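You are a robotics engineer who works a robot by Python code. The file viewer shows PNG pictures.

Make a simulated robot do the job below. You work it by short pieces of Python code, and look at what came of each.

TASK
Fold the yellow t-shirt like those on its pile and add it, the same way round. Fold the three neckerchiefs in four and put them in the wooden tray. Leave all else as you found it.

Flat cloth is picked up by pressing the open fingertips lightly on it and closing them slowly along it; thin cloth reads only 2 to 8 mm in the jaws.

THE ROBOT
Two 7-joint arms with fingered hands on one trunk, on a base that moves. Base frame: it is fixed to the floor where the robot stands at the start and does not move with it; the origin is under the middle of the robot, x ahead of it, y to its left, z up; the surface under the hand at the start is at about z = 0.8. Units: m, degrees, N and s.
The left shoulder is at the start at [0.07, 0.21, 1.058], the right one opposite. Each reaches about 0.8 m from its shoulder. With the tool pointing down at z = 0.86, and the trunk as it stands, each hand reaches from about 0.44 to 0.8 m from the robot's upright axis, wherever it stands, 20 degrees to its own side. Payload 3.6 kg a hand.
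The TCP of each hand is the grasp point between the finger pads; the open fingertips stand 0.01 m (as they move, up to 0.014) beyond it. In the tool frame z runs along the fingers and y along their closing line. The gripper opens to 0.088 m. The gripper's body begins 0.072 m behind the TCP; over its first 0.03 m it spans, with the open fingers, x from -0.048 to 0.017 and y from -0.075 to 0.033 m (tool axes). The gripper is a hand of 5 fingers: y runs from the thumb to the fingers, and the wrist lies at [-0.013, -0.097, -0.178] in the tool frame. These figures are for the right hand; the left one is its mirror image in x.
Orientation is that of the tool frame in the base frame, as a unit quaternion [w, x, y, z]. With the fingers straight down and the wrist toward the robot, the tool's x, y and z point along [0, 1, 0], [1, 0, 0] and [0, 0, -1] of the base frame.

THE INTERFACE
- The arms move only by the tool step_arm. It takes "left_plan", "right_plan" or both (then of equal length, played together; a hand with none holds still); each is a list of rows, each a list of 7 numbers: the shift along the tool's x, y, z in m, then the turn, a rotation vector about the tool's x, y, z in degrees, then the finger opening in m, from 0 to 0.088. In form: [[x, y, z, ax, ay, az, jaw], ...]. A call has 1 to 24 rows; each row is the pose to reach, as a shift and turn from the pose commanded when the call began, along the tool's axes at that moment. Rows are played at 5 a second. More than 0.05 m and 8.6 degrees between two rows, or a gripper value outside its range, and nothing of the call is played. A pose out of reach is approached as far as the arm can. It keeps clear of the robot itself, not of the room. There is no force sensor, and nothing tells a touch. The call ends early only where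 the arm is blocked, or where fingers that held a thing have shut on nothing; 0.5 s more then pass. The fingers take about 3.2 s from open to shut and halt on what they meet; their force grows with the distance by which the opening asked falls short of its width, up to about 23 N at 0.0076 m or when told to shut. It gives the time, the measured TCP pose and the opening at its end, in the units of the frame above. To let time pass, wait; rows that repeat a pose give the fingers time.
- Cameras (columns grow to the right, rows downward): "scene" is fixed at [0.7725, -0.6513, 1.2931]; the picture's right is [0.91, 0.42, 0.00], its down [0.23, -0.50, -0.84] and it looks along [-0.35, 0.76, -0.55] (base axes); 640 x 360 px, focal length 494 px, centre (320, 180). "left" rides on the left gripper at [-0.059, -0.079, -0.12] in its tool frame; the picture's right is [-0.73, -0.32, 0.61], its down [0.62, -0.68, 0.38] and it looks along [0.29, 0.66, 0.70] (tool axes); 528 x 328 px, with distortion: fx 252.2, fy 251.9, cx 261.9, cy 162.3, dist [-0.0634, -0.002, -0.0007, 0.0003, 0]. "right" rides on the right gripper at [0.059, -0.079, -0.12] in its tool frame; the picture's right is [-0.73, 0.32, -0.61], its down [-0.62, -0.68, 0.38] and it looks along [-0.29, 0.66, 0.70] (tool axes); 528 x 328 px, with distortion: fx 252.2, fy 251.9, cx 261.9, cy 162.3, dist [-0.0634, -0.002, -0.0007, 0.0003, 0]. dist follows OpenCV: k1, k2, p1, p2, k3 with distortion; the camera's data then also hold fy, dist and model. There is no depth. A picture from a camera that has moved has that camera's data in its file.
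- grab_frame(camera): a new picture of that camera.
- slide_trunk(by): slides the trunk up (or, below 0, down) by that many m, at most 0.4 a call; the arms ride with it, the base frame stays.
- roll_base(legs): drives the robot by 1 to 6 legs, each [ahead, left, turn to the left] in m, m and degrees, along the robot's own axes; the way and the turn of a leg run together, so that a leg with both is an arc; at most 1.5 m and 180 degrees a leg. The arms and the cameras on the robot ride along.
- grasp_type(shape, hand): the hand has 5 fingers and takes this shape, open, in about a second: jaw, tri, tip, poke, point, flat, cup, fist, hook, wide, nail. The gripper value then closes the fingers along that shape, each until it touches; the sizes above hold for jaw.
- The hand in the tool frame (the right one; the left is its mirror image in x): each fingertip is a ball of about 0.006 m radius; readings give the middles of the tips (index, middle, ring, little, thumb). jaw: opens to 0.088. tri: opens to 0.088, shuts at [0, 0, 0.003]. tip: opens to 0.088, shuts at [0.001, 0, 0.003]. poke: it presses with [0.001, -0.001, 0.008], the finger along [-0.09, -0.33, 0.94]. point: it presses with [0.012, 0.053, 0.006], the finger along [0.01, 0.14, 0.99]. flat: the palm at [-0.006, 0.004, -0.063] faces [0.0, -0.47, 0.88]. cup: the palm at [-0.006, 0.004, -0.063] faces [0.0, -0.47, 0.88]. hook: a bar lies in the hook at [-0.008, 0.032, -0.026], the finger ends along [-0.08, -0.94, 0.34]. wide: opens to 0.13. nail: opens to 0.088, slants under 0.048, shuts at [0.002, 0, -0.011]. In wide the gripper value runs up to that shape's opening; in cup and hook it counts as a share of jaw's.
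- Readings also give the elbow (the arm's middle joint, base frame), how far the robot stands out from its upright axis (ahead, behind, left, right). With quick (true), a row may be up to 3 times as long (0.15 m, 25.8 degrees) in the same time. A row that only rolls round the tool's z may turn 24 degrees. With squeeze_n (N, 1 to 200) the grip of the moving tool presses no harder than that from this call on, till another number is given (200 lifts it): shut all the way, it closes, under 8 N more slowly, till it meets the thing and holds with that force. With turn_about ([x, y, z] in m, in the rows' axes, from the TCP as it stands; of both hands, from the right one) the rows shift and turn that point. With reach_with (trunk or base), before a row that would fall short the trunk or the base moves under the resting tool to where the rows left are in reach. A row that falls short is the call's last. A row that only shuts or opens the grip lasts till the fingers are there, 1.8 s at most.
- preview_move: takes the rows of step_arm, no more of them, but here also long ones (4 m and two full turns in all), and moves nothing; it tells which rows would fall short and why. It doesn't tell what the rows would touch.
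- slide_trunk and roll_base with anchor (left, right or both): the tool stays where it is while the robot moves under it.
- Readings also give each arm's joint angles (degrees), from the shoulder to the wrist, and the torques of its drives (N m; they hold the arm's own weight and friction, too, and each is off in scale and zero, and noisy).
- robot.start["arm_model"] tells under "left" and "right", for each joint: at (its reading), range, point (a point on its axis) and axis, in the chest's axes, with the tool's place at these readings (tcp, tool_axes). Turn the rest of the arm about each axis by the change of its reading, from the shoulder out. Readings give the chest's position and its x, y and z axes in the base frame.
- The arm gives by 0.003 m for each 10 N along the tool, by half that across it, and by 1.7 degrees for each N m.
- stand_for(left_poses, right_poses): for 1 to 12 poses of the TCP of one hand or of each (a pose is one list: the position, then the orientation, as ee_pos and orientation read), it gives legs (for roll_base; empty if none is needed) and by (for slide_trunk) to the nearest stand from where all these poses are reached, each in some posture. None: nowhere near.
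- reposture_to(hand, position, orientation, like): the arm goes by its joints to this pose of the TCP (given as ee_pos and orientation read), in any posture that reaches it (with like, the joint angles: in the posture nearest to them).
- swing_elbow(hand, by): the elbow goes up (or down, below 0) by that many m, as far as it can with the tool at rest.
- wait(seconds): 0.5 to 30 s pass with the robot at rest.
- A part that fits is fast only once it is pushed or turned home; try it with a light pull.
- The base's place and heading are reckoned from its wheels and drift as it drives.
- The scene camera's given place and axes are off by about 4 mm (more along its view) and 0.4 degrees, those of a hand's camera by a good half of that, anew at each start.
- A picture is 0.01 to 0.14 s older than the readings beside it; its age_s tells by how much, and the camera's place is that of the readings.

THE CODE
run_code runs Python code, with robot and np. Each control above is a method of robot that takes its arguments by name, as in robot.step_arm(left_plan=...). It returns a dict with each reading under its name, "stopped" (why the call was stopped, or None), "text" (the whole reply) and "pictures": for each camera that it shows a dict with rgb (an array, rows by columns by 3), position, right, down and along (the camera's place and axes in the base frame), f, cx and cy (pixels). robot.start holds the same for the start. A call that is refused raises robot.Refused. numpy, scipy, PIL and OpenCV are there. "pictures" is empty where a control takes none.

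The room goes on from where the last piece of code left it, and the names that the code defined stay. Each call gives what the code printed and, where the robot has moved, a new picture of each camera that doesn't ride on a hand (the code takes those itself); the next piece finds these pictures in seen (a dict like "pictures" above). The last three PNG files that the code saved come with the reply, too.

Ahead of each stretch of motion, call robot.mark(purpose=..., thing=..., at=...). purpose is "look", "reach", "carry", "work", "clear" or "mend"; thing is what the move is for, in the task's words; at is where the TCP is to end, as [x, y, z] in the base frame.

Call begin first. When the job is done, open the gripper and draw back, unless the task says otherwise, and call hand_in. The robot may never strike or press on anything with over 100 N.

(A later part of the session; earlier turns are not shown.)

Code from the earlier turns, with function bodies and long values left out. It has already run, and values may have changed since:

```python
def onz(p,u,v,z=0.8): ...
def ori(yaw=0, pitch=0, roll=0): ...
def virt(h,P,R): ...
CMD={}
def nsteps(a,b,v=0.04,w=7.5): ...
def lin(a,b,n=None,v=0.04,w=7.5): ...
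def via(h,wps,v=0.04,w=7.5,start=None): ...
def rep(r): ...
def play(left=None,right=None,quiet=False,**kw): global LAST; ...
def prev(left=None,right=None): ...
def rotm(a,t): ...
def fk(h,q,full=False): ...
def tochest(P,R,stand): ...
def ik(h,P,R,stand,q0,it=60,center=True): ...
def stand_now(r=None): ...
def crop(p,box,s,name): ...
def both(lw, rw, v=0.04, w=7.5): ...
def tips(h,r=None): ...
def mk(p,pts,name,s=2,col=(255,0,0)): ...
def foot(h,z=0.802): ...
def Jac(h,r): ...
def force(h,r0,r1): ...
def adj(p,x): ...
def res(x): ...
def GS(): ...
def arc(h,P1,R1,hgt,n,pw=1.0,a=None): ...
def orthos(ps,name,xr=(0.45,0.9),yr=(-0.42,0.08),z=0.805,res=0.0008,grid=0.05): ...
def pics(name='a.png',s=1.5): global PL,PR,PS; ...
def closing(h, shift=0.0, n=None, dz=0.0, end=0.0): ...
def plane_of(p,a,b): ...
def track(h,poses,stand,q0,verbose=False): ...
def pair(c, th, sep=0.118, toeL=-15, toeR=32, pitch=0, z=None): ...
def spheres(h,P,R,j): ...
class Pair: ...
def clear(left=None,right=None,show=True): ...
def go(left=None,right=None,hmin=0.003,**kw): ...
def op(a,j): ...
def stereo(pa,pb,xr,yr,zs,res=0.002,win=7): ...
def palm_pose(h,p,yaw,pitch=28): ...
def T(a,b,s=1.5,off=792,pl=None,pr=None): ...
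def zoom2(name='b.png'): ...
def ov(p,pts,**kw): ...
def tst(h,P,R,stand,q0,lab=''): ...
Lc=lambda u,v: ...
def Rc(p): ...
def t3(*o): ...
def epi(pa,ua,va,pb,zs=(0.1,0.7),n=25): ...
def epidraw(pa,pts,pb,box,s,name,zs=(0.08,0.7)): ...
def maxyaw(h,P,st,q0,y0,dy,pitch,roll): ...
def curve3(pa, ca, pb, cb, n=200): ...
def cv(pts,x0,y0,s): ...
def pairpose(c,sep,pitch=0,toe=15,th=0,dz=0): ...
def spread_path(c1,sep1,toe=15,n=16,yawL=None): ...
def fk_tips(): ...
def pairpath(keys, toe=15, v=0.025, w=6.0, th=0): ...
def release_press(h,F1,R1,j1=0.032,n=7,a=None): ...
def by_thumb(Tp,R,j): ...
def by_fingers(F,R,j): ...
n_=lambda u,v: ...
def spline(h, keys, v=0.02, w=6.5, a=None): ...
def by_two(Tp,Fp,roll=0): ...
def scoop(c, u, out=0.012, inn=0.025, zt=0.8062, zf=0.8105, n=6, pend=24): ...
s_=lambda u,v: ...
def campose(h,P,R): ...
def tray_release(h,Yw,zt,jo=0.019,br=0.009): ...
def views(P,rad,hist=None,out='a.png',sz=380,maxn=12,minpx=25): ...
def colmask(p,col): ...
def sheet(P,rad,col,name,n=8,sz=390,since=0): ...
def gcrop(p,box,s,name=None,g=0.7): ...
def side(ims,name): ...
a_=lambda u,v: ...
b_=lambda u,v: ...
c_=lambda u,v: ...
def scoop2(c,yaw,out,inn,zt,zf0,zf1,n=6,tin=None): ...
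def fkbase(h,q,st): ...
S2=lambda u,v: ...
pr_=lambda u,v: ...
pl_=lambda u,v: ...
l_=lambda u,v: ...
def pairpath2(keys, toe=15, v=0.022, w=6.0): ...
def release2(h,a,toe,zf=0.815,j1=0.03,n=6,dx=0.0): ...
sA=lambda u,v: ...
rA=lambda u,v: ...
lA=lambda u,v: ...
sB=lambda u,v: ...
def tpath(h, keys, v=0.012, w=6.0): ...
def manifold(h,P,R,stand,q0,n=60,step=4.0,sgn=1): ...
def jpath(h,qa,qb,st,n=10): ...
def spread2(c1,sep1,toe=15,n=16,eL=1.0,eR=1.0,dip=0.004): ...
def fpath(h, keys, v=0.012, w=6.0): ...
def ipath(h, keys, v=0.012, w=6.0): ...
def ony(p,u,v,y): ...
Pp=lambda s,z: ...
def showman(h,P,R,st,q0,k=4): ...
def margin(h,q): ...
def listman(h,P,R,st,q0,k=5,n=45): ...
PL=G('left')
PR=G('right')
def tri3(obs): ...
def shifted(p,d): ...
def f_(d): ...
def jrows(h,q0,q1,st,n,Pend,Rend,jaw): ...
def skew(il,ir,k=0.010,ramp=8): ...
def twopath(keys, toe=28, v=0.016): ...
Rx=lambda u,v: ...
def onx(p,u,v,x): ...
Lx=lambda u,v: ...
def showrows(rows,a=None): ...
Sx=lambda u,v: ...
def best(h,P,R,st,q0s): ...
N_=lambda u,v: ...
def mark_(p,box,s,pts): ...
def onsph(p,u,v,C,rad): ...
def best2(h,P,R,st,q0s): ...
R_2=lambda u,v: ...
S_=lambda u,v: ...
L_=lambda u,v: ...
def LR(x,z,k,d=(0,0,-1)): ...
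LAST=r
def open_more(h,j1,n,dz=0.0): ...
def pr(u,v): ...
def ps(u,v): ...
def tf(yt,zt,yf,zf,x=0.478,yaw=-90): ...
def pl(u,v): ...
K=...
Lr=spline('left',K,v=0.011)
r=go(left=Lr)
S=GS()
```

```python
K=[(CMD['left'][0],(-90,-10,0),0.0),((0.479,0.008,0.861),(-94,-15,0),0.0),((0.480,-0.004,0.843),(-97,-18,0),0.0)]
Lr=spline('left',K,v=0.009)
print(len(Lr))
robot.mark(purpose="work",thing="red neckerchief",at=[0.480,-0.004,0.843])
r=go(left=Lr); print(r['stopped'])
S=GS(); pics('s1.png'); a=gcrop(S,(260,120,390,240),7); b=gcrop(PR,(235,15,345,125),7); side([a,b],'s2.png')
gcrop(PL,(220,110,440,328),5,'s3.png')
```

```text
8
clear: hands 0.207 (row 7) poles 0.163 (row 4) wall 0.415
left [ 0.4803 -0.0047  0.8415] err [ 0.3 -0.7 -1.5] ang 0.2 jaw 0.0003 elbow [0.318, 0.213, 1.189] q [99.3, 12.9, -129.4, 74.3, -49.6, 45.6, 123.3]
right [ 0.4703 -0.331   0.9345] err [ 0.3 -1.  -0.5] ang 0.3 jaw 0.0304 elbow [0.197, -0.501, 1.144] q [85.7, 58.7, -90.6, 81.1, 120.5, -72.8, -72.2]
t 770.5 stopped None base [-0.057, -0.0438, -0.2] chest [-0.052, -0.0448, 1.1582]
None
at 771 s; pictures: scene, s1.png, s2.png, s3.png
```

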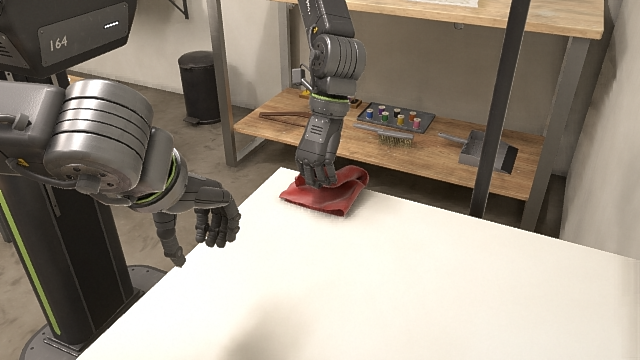

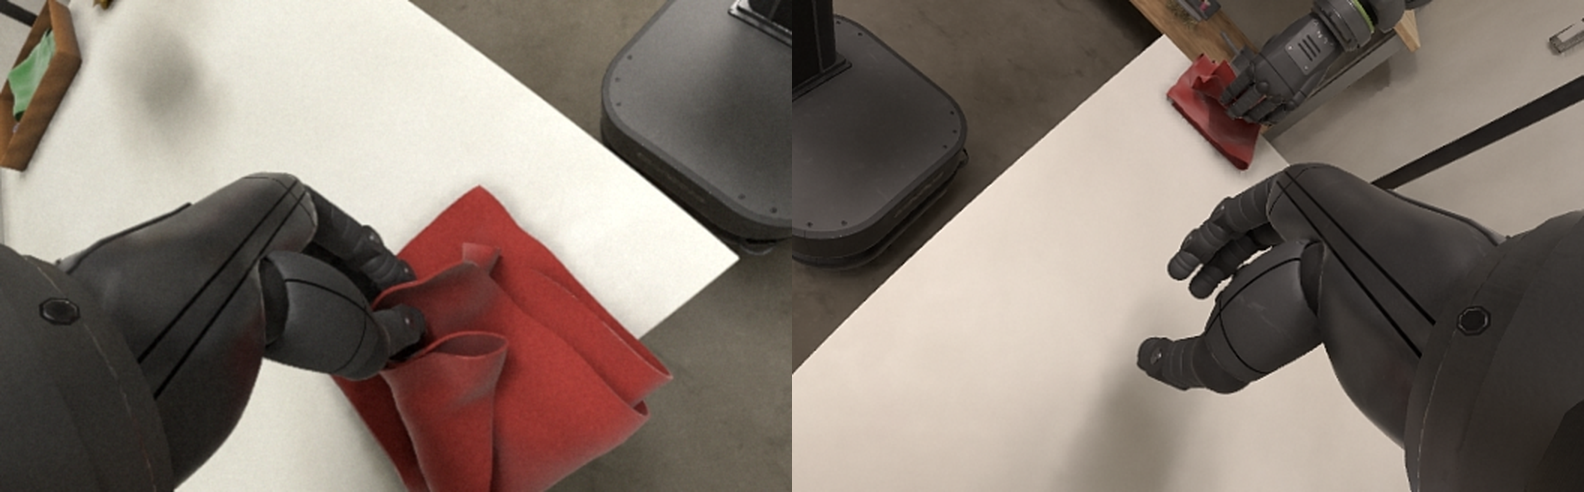

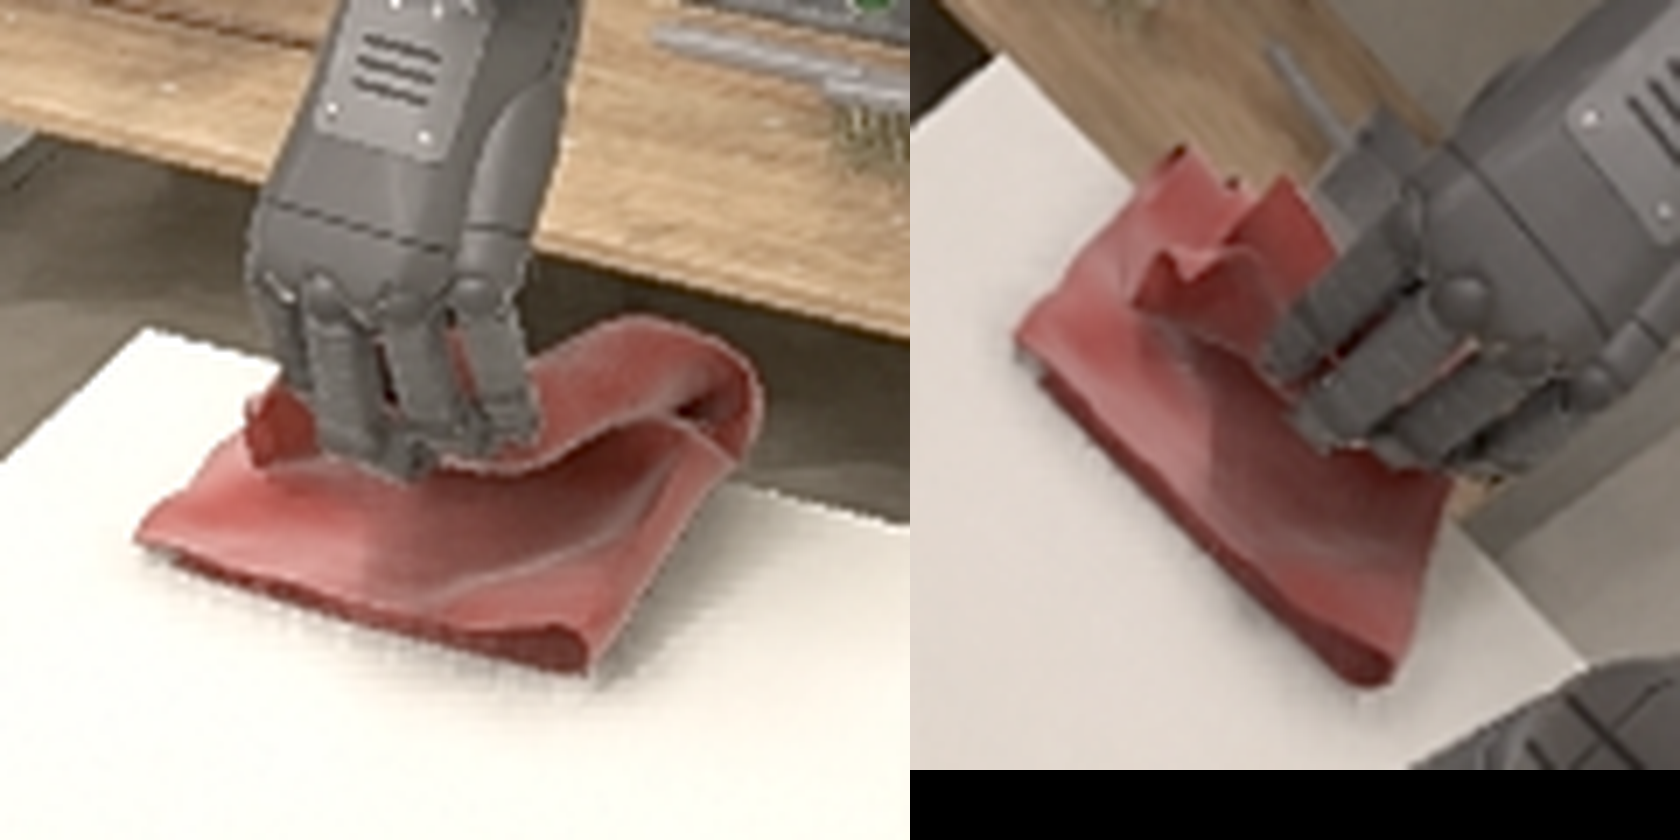

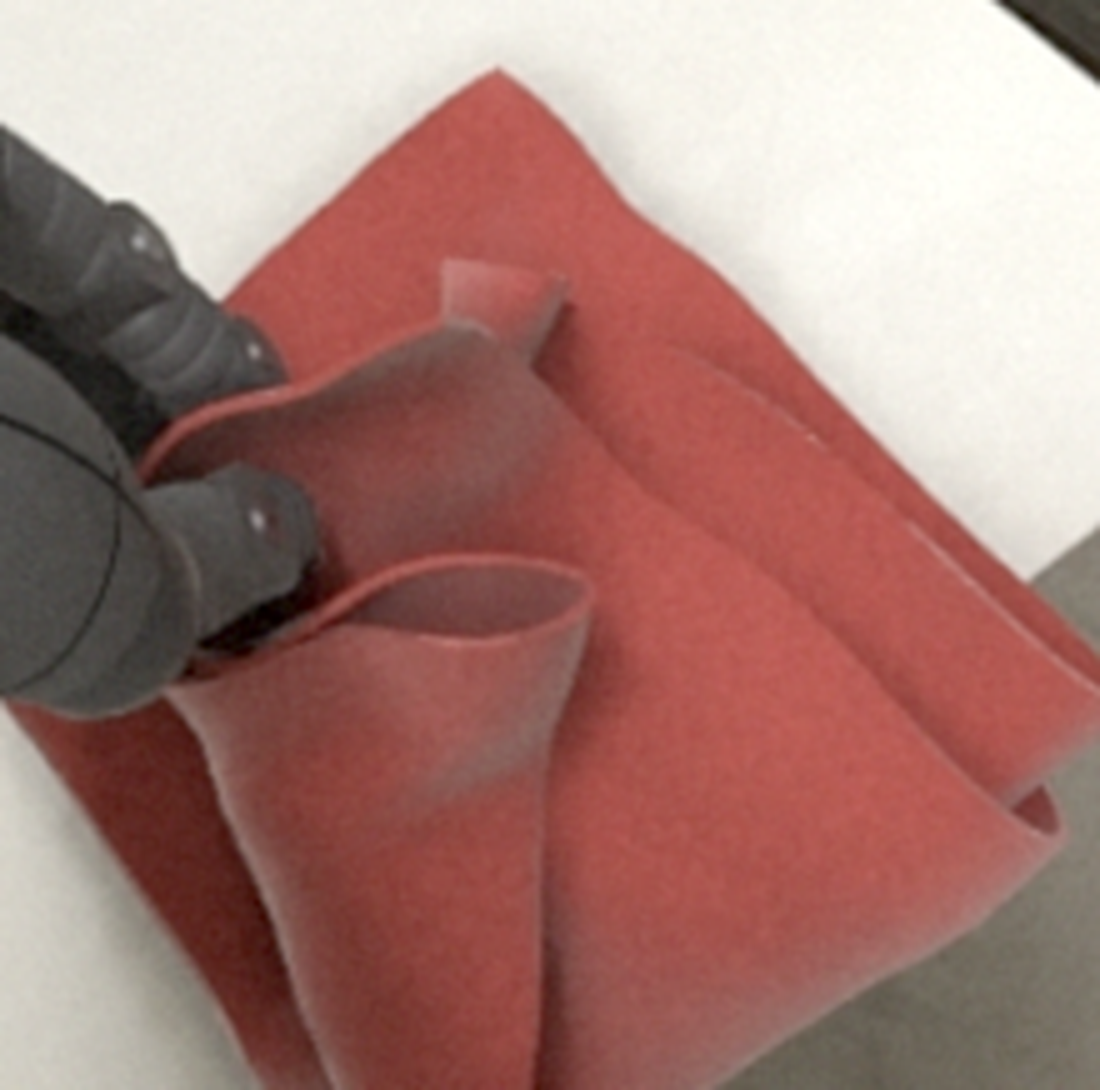

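```python
def pl(u,v): return (PL,220+u/5,110+v/5)
def pr(u,v): return (PR,235+(u-910)/7,15+v/7)
def ps(u,v): return (S,260+u/7,120+v/7)
print('R corner upper',tri3([pl(497,68),pr(1015,335),ps(135,540)]))
print('outer corner',tri3([pl(460,325),pr(1285,175)]))
print('inner corner',tri3([pl(445,260),pr(1190,272)]),tri3([pl(565,275),pr(1135,300)]))
print('crease outer hem end',tri3([pl(1060,830),pr(1232,182)]))
print('crease inner hem end',tri3([pl(1120,700),pr(1180,150)]))
print('crease far',[np.round(onx(*ps(755,400),x),3) for x in (0.525,0.53,0.535,0.54)])
print('table',np.round(onz(*pl(1030,585),0.8),3))
print('flap tip',[np.round(onz(*pl(590,585),z),3) for z in (0.84,0.85,0.86,0.87)])
print('crease line',[np.round(onz(*pl(u,v),0.812),3) for u,v in ((1060,835),(900,960),(700,1090))])
print(tips('left'))
```

```text
R corner upper (array([ 0.4214, -0.0381,  0.805 ]), array([0.0022, 0.0012, 0.0032]))
outer corner (array([0.4457, 0.0037, 0.8599]), array([0.0001, 0.0001]))
inner corner (array([ 0.4447, -0.0114,  0.8334]), array([0.0005, 0.0005])) (array([ 0.4386, -0.0049,  0.8134]), array([0.0013, 0.0013]))
crease outer hem end (array([0.4427, 0.0803, 0.8092]), array([0.0007, 0.0007]))
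crease inner hem end (array([0.427 , 0.0741, 0.8081]), array([0.0001, 0.0001]))
crease far [array([0.525, 0.119, 0.786]), array([0.53 , 0.104, 0.796]), array([0.535, 0.088, 0.806]), array([0.54 , 0.073, 0.816])]
table [0.425 0.06  0.8  ]
flap tip [array([0.457, 0.029, 0.84 ]), array([0.455, 0.029, 0.85 ]), array([0.453, 0.03 , 0.86 ]), array([0.451, 0.031, 0.87 ])]
crease line [array([0.442, 0.08 , 0.812]), array([0.465, 0.08 , 0.812]), array([0.494, 0.079, 0.812])]
[[ 0.47425814 -0.01031252  0.83504047]
 [ 0.48808401 -0.01262389  0.83626635]
 [ 0.50291533 -0.00841098  0.84080324]
 [ 0.51537556 -0.01470918  0.85046893]
 [ 0.47979844 -0.00304231  0.84212489]]
at 771 s; pictures: none, as the robot has not moved
```

```python
sv=CMD['left']
land=[(np.array([0.480,-0.007,0.838]),ori(-98,-18,0),0.0),(np.array([0.480,-0.009,0.833]),ori(-99,-18,0),0.0)]
CMD['left']=land[-1]
rel=tray_release('left',-99,zt=0.829,jo=0.03,br=0.014)
CMD['left']=sv
showrows(land+rel,sv)
```

```text
[ 0.48  -0.007  0.838] 0.0 thumb [ 0.4809 -0.0007  0.838 ] fing [ 0.479 -0.012  0.833] 0.006 1.0
[ 0.48  -0.009  0.833] 0.0 thumb [ 0.481  -0.0028  0.833 ] fing [ 0.479 -0.014  0.828] 0.005 1.0
[ 0.48  -0.009  0.834] 0.0 thumb [ 0.481  -0.0028  0.834 ] fing [ 0.479 -0.014  0.829] 0.001 0.0
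[ 0.48  -0.009  0.835] 0.0 thumb [ 0.481  -0.0028  0.835 ] fing [ 0.479 -0.014  0.83 ] 0.001 0.0
[ 0.48  -0.011  0.835] 0.01 thumb [ 0.4814 -0.0003  0.8351] fing [ 0.478 -0.021  0.83 ] 0.002 6.0
[ 0.479 -0.014  0.835] 0.015 thumb [ 0.4814 -0.0002  0.8343] fing [ 0.477 -0.027  0.831] 0.002 6.0
[ 0.479 -0.016  0.836] 0.02 thumb [ 0.4814 -0.0001  0.8336] fing [ 0.476 -0.032  0.833] 0.002 6.0
[ 0.479 -0.018  0.837] 0.025 thumb [ 0.4814 -0.      0.8328] fing [ 0.476 -0.036  0.836] 0.002 6.0
[ 0.478 -0.02   0.838] 0.03 thumb [0.4814 0.0001 0.8321] fing [ 0.475 -0.041  0.84 ] 0.002 6.0
[ 0.477 -0.026  0.839] 0.03 thumb [ 0.4804 -0.0067  0.8311] fing [ 0.474 -0.047  0.842] 0.006 4.0
[ 0.476 -0.032  0.839] 0.03 thumb [ 0.4793 -0.0136  0.8301] fing [ 0.473 -0.053  0.844] 0.006 4.0
[ 0.476 -0.032  0.845] 0.03 thumb [ 0.4793 -0.0136  0.8361] fing [ 0.473 -0.053  0.85 ] 0.006 0.0
[ 0.477 -0.026  0.86 ] 0.03 thumb [ 0.4804 -0.0067  0.8521] fing [ 0.474 -0.047  0.863] 0.016 3.0
[ 0.478 -0.02   0.883] 0.03 thumb [0.4814 0.0001 0.8771] fing [ 0.475 -0.041  0.885] 0.024 5.0
at 771 s; pictures: none, as the robot has not moved
```

```python
robot.mark(purpose="work",thing="red neckerchief",at=[0.478,-0.02,0.838])
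r=go(left=land+rel[2:7]); print(r['stopped'])
S=GS(); pics('s1.png'); a=gcrop(S,(260,120,390,240),7); b=gcrop(PR,(235,15,345,125),7); side([a,b],'s2.png')
gcrop(PL,(200,110,440,328),5,'s3.png'); print(tips('left'))
```

```text
clear: hands 0.203 (row 1) poles 0.145 (row 5) wall 0.397
left [ 0.479  -0.0204  0.8366] err [ 0.7 -0.6 -1.8] ang 0.5 jaw 0.0283 elbow [0.297, 0.276, 1.101] q [80.2, 26.1, -105.4, 69.1, -38.1, 49.8, 95.9]
right [ 0.4704 -0.3307  0.9346] err [ 0.4 -0.7 -0.4] ang 0.2 jaw 0.0304 elbow [0.197, -0.501, 1.144] q [85.7, 58.7, -90.6, 81.0, 120.6, -72.8, -72.2]
t 772.4 stopped None base [-0.057, -0.0438, -0.2] chest [-0.052, -0.0441, 1.1577]
None
[[ 0.47050701 -0.04059963  0.83774193]
 [ 0.48399519 -0.04301755  0.83824458]
 [ 0.49786103 -0.04627676  0.84145639]
 [ 0.51111158 -0.04726707  0.85158222]
 [ 0.48234253 -0.00057898  0.82959894]]
at 772 s; pictures: scene, s1.png, s2.png, s3.png
```

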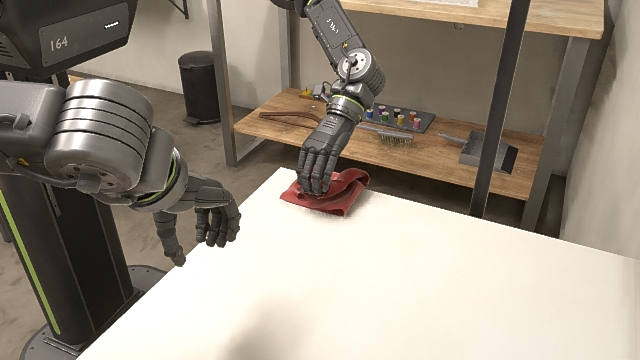

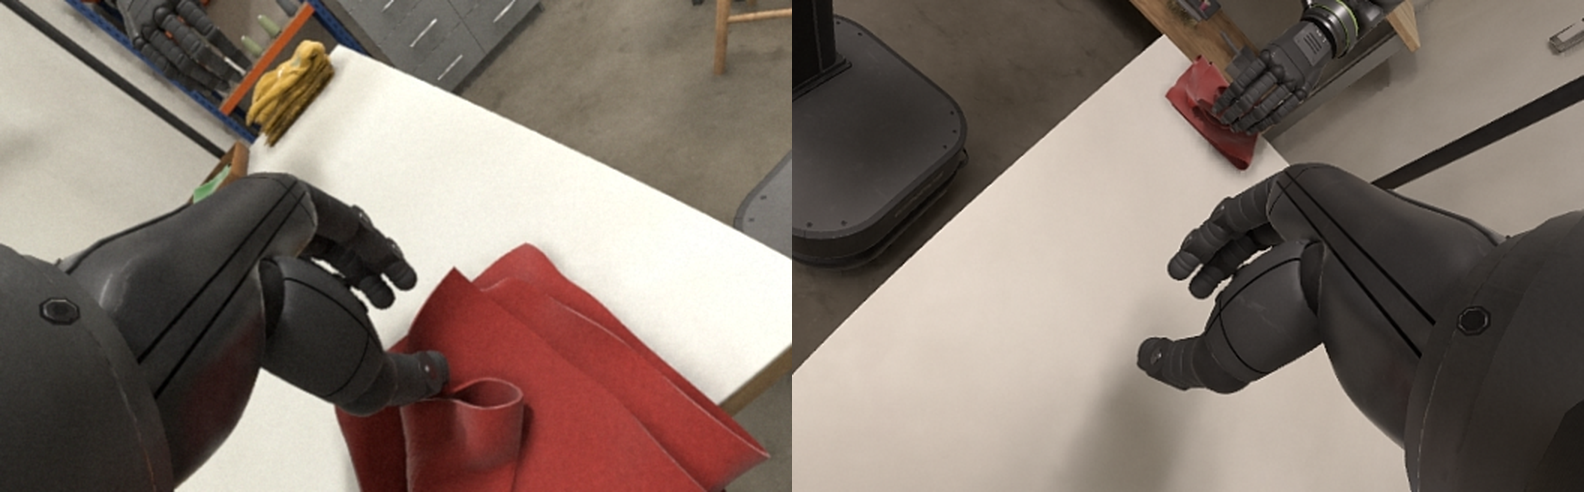

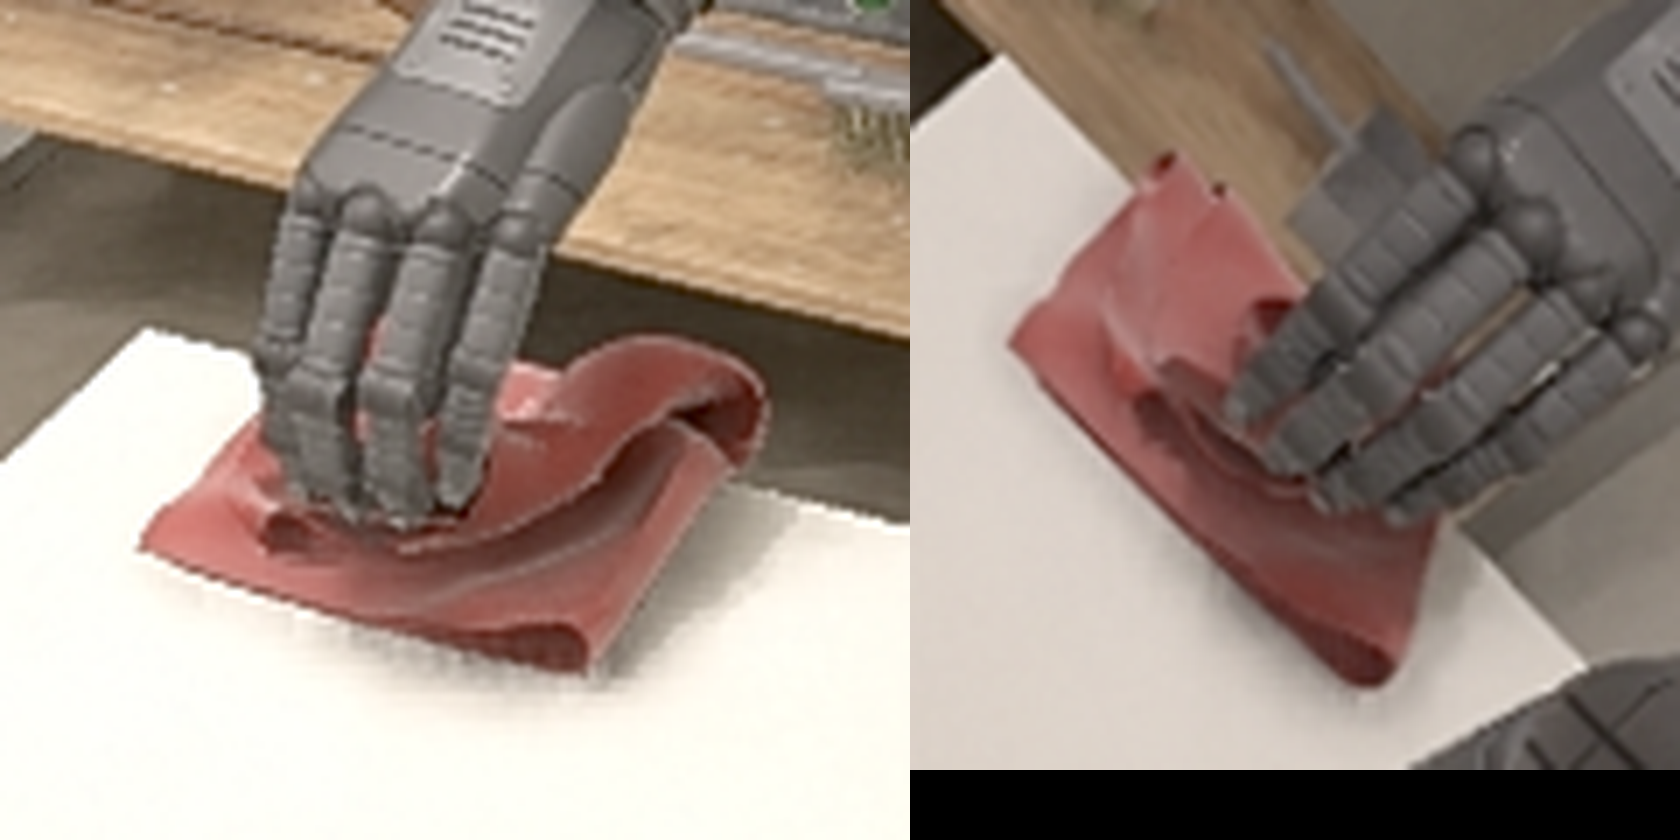

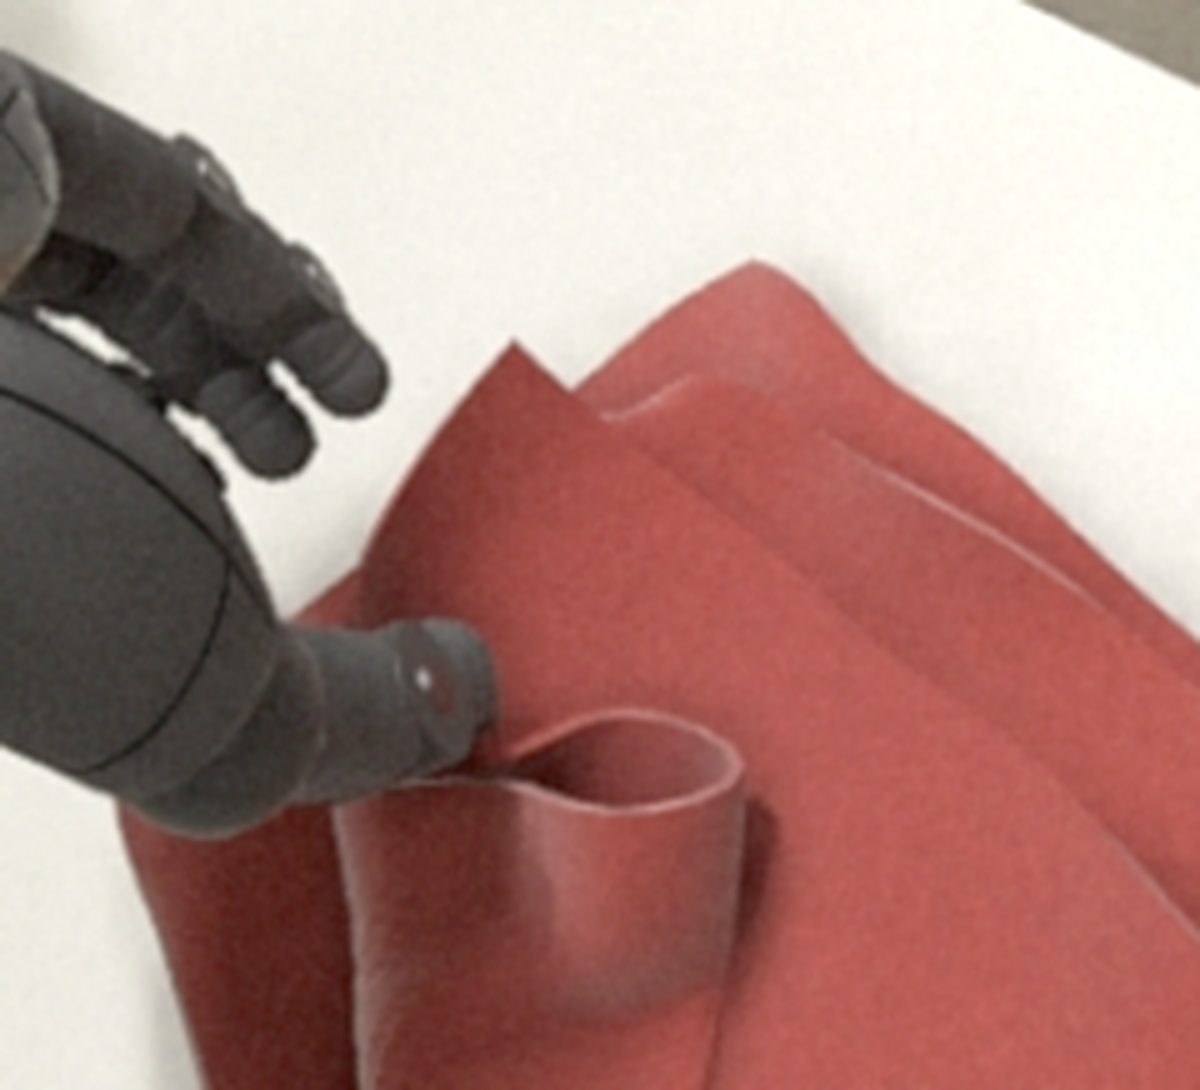

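```python
K=[((0.491,-0.002,0.836),(-99,10,0),0.03),((0.503,-0.007,0.841),(-99,8,0),0.03)]
Lr=tpath('left',K,v=0.006)
showrows(Lr,CMD['left'])
robot.mark(purpose="mend",thing="red neckerchief",at=[float(v) for v in Lr[-1][0]])
r=go(left=Lr); print(r['stopped'])
S=GS(); pics('s1.png'); a=gcrop(S,(260,120,390,240),7); b=gcrop(PR,(235,15,345,125),7); side([a,b],'s2.png')
gcrop(PL,(200,110,440,328),5,'s3.png'); print(tips('left'))
```

```text
[ 0.481 -0.02   0.84 ] 0.03 thumb [ 0.4845 -0.0005  0.8338] fing [ 0.478 -0.041  0.841] 0.003 0.7
[ 0.485 -0.022  0.842] 0.03 thumb [ 0.4882 -0.0015  0.8357] fing [ 0.482 -0.042  0.842] 0.004 0.8
[ 0.489 -0.023  0.843] 0.03 thumb [ 0.4922 -0.0027  0.8377] fing [ 0.486 -0.044  0.844] 0.005 0.8
[ 0.493 -0.024  0.845] 0.03 thumb [ 0.4962 -0.0042  0.8394] fing [ 0.49  -0.045  0.845] 0.005 0.7
[ 0.497 -0.026  0.846] 0.03 thumb [ 0.4999 -0.0059  0.8409] fing [ 0.493 -0.047  0.846] 0.004 0.6
[ 0.5   -0.028  0.847] 0.03 thumb [ 0.5029 -0.0074  0.8421] fing [ 0.496 -0.049  0.847] 0.004 0.5
clear: hands 0.208 (row 5) poles 0.122 (row 5) wall 0.377
left [ 0.5005 -0.029   0.8454] err [ 0.8 -1.4 -1.6] ang 0.5 jaw 0.0283 elbow [0.307, 0.251, 1.11] q [82.3, 21.1, -106.5, 62.5, -39.1, 52.8, 97.9]
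right [ 0.4704 -0.3311  0.9345] err [ 0.4 -1.1 -0.5] ang 0.2 jaw 0.0304 elbow [0.197, -0.501, 1.144] q [85.7, 58.7, -90.6, 81.1, 120.6, -72.8, -72.2]
t 774.0 stopped None base [-0.057, -0.0438, -0.2] chest [-0.0519, -0.0446, 1.1577]
None
[[ 0.49196761 -0.04921392  0.84516387]
 [ 0.50544594 -0.05168651  0.84566494]
 [ 0.51926984 -0.05517104  0.84882054]
 [ 0.53240252 -0.05682781  0.85901258]
 [ 0.50394869 -0.00878231  0.83970688]]
at 774 s; pictures: scene, s1.png, s2.png, s3.png
```

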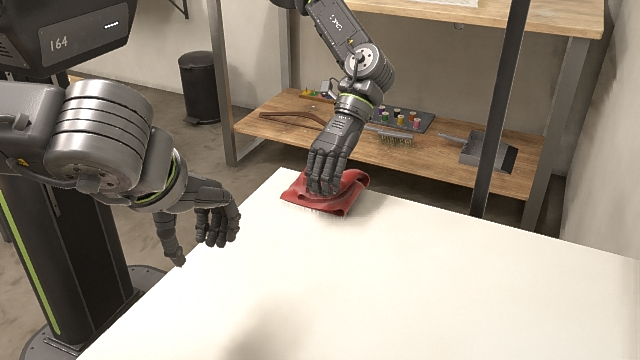

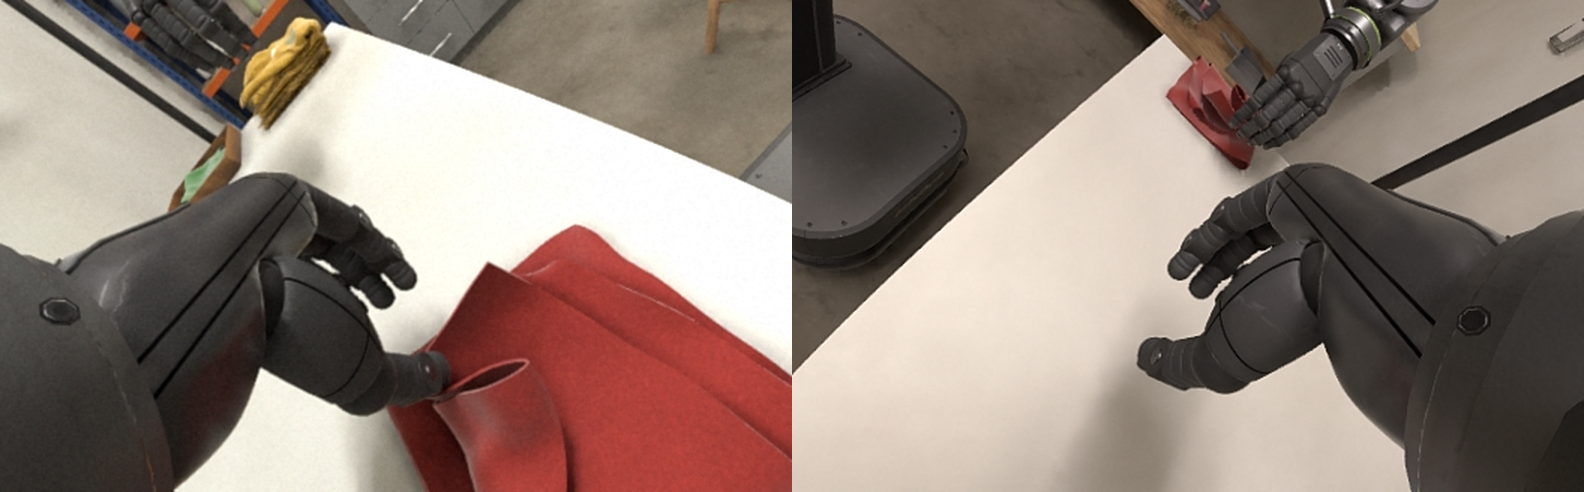

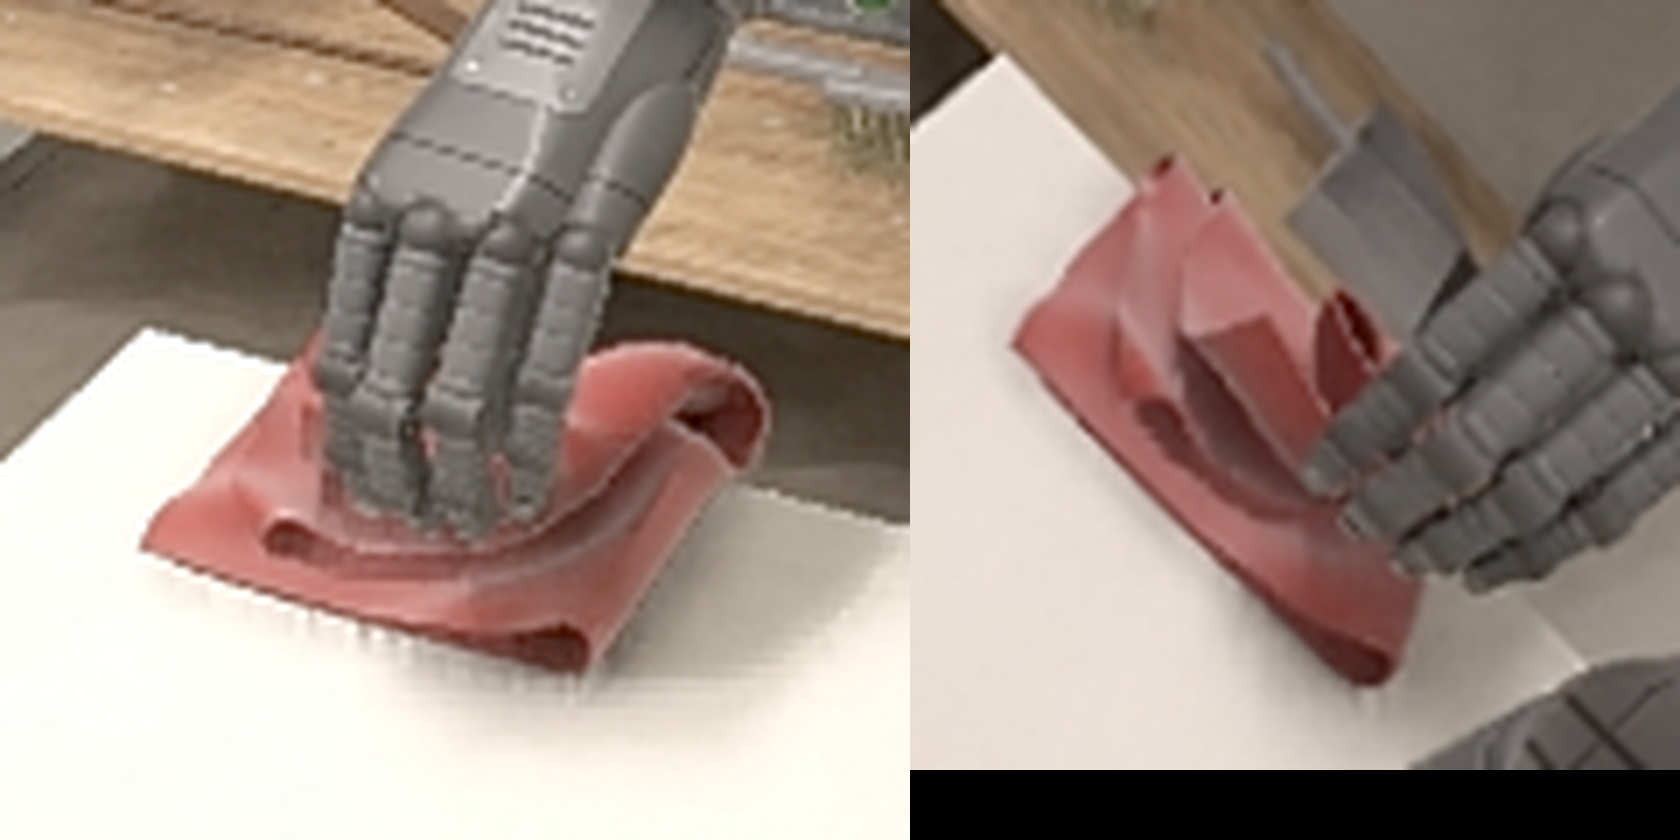

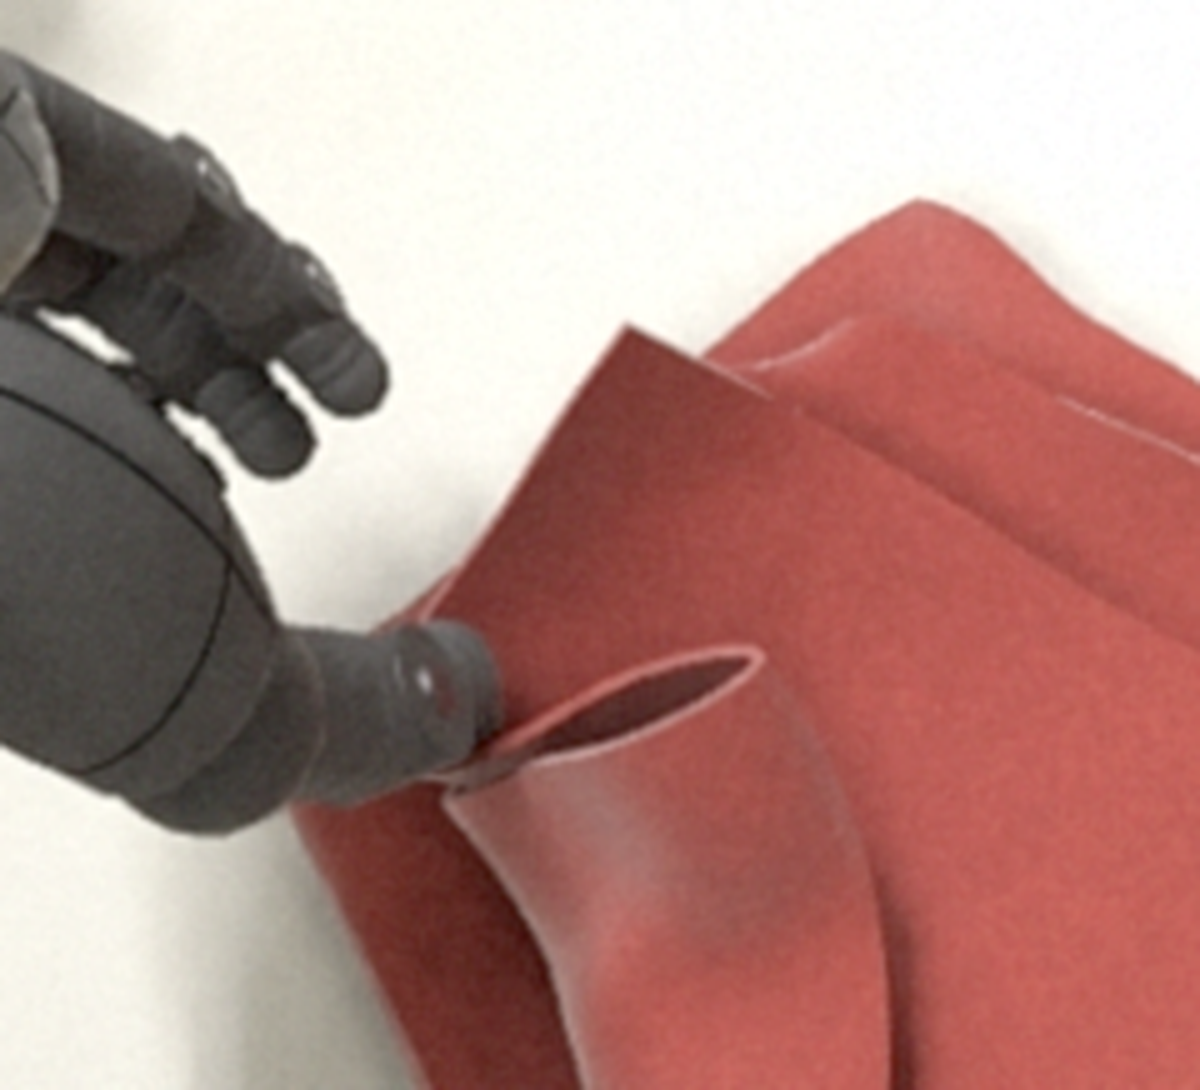

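```python
def pl(u,v): return (PL,200+u/5,110+v/5)
print('outer corner',tri3([pl(630,325),pr(1265,318)]))
print('flap tip',tri3([pl(760,655),pr(1338,292)]))
print('inner corner',tri3([pl(850,322),pr(1140,402)]))
print('flap root',[np.round(onz(*pl(445,795),z),3) for z in (0.82,0.83,0.84,0.85)])
print('flap side',[np.round(onz(*pl(560,1000),z),3) for z in (0.82,0.83,0.84)])
print('flap tube',[np.round(onz(*pl(885,950),z),3) for z in (0.82,0.83,0.84)])
gcrop(PL,(150,130,528,328),4,'s1.png')
gcrop(S,(280,150,380,225),12,'s2.png')
gcrop(PR,(260,35,330,105),14,'s3.png')
```

```text
outer corner (array([ 0.4631, -0.0198,  0.8436]), array([0.0001, 0.0001]))
flap tip (array([0.4761, 0.0177, 0.8416]), array([0.0002, 0.0002]))
inner corner (array([ 0.4496, -0.0253,  0.8076]), array([0.0062, 0.0062]))
flap root [array([ 0.52 , -0.007,  0.82 ]), array([ 0.516, -0.001,  0.83 ]), array([0.511, 0.006, 0.84 ]), array([0.507, 0.012, 0.85 ])]
flap side [array([0.52 , 0.021, 0.82 ]), array([0.515, 0.025, 0.83 ]), array([0.511, 0.029, 0.84 ])]
flap tube [array([0.488, 0.037, 0.82 ]), array([0.486, 0.04 , 0.83 ]), array([0.484, 0.043, 0.84 ])]
at 774 s; pictures: s1.png, s2.png, s3.png
```

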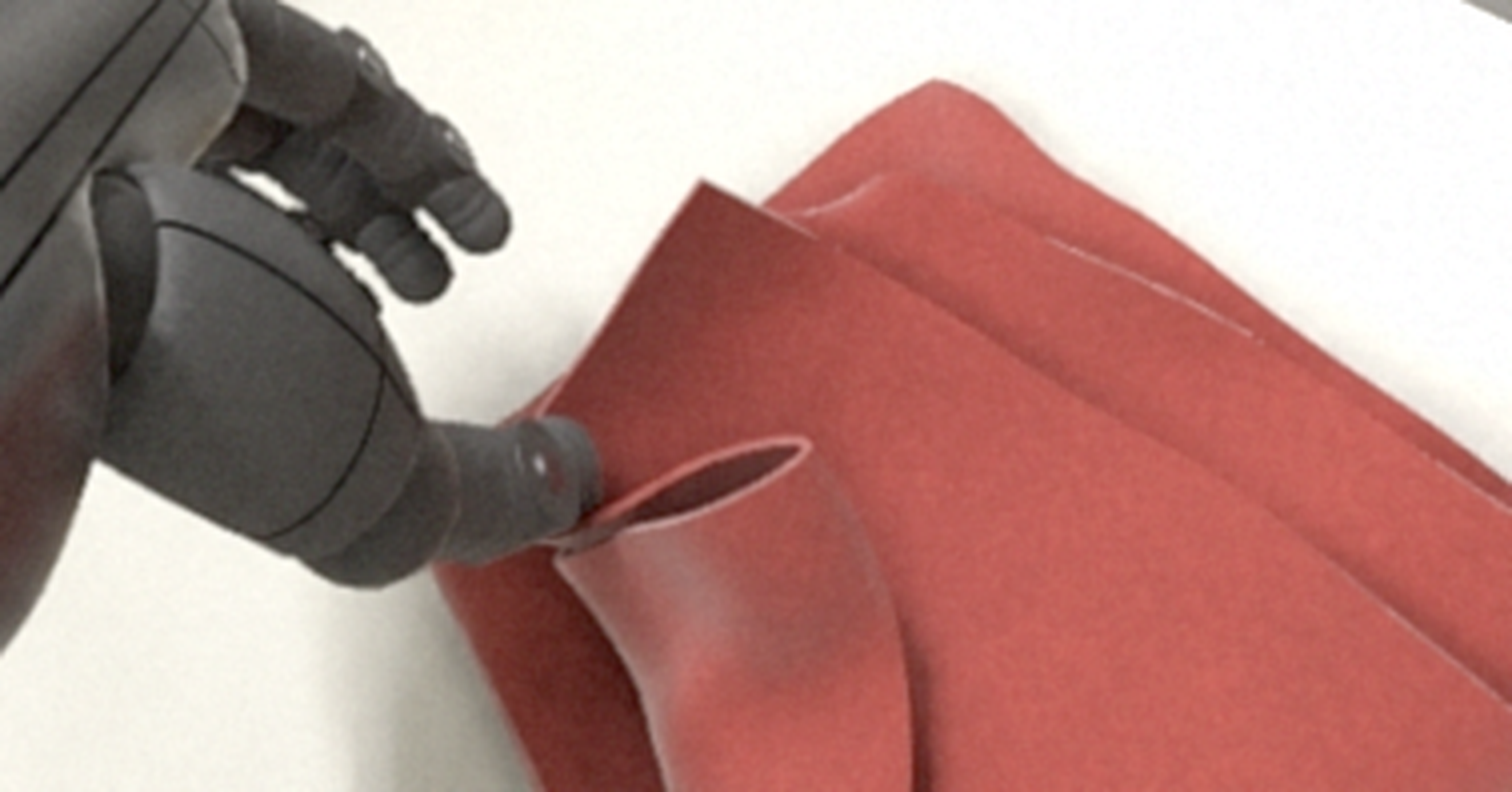

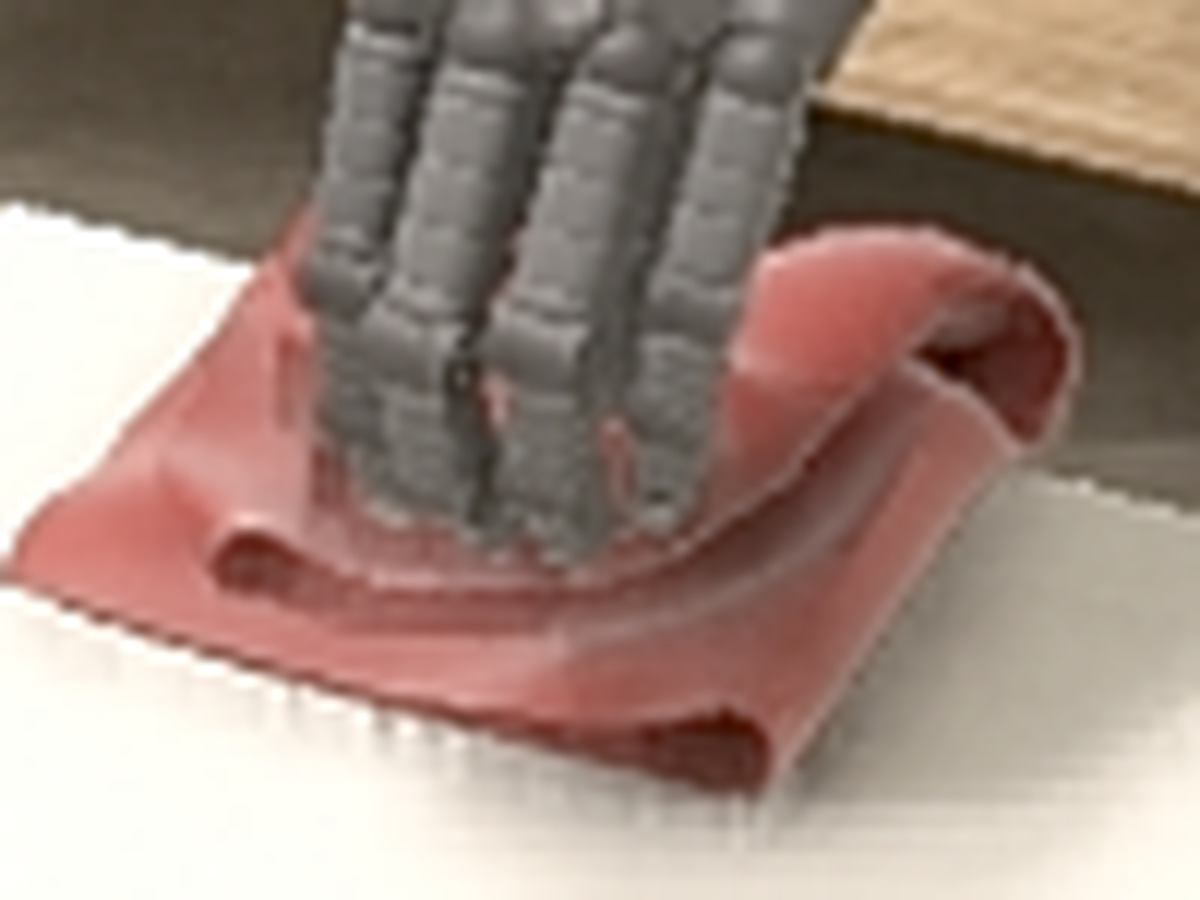

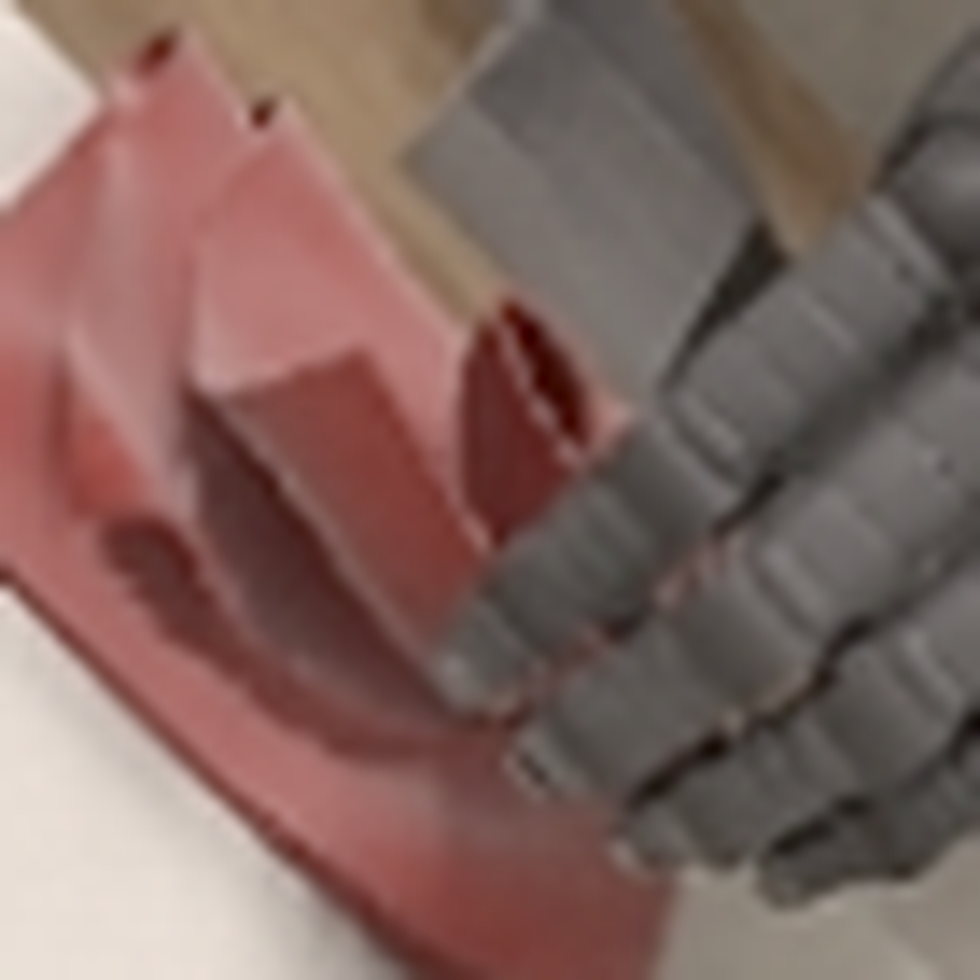

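```python
K=[((0.509,-0.018,0.839),(-99,10,0),0.03),((0.516,-0.032,0.836),(-99,12,0),0.03)]
Lr=tpath('left',K,v=0.006)
robot.mark(purpose="mend",thing="red neckerchief",at=[float(v) for v in Lr[-1][0]])
r=go(left=Lr); print(r['stopped'])
S=GS(); pics('s1.png'); a=gcrop(S,(260,120,390,240),7); b=gcrop(PR,(235,15,345,125),7); side([a,b],'s2.png')
gcrop(PL,(150,110,528,328),4,'s3.png'); print(tips('left'))
```

```text
clear: hands 0.190 (row 6) poles 0.106 (row 6) wall 0.362
left [ 0.5135 -0.0531  0.8416] err [ 0.7 -0.9 -1.8] ang 0.3 jaw 0.0283 elbow [0.31, 0.223, 1.093] q [78.9, 16.0, -103.0, 53.2, -36.3, 55.8, 93.7]
right [ 0.4704 -0.331   0.9345] err [ 0.4 -1.  -0.5] ang 0.2 jaw 0.0304 elbow [0.197, -0.501, 1.144] q [85.7, 58.7, -90.6, 81.1, 120.6, -72.8, -72.2]
t 776.2 stopped None base [-0.057, -0.0438, -0.2] chest [-0.0519, -0.0446, 1.1577]
None
[[ 0.50504527 -0.07331048  0.8428304 ]
 [ 0.5185382  -0.07570119  0.84333566]
 [ 0.53241184 -0.07892124  0.84655335]
 [ 0.5456697  -0.07984486  0.85667591]
 [ 0.5168018  -0.03330203  0.83451492]]
at 776 s; pictures: scene, s1.png, s2.png, s3.png
```

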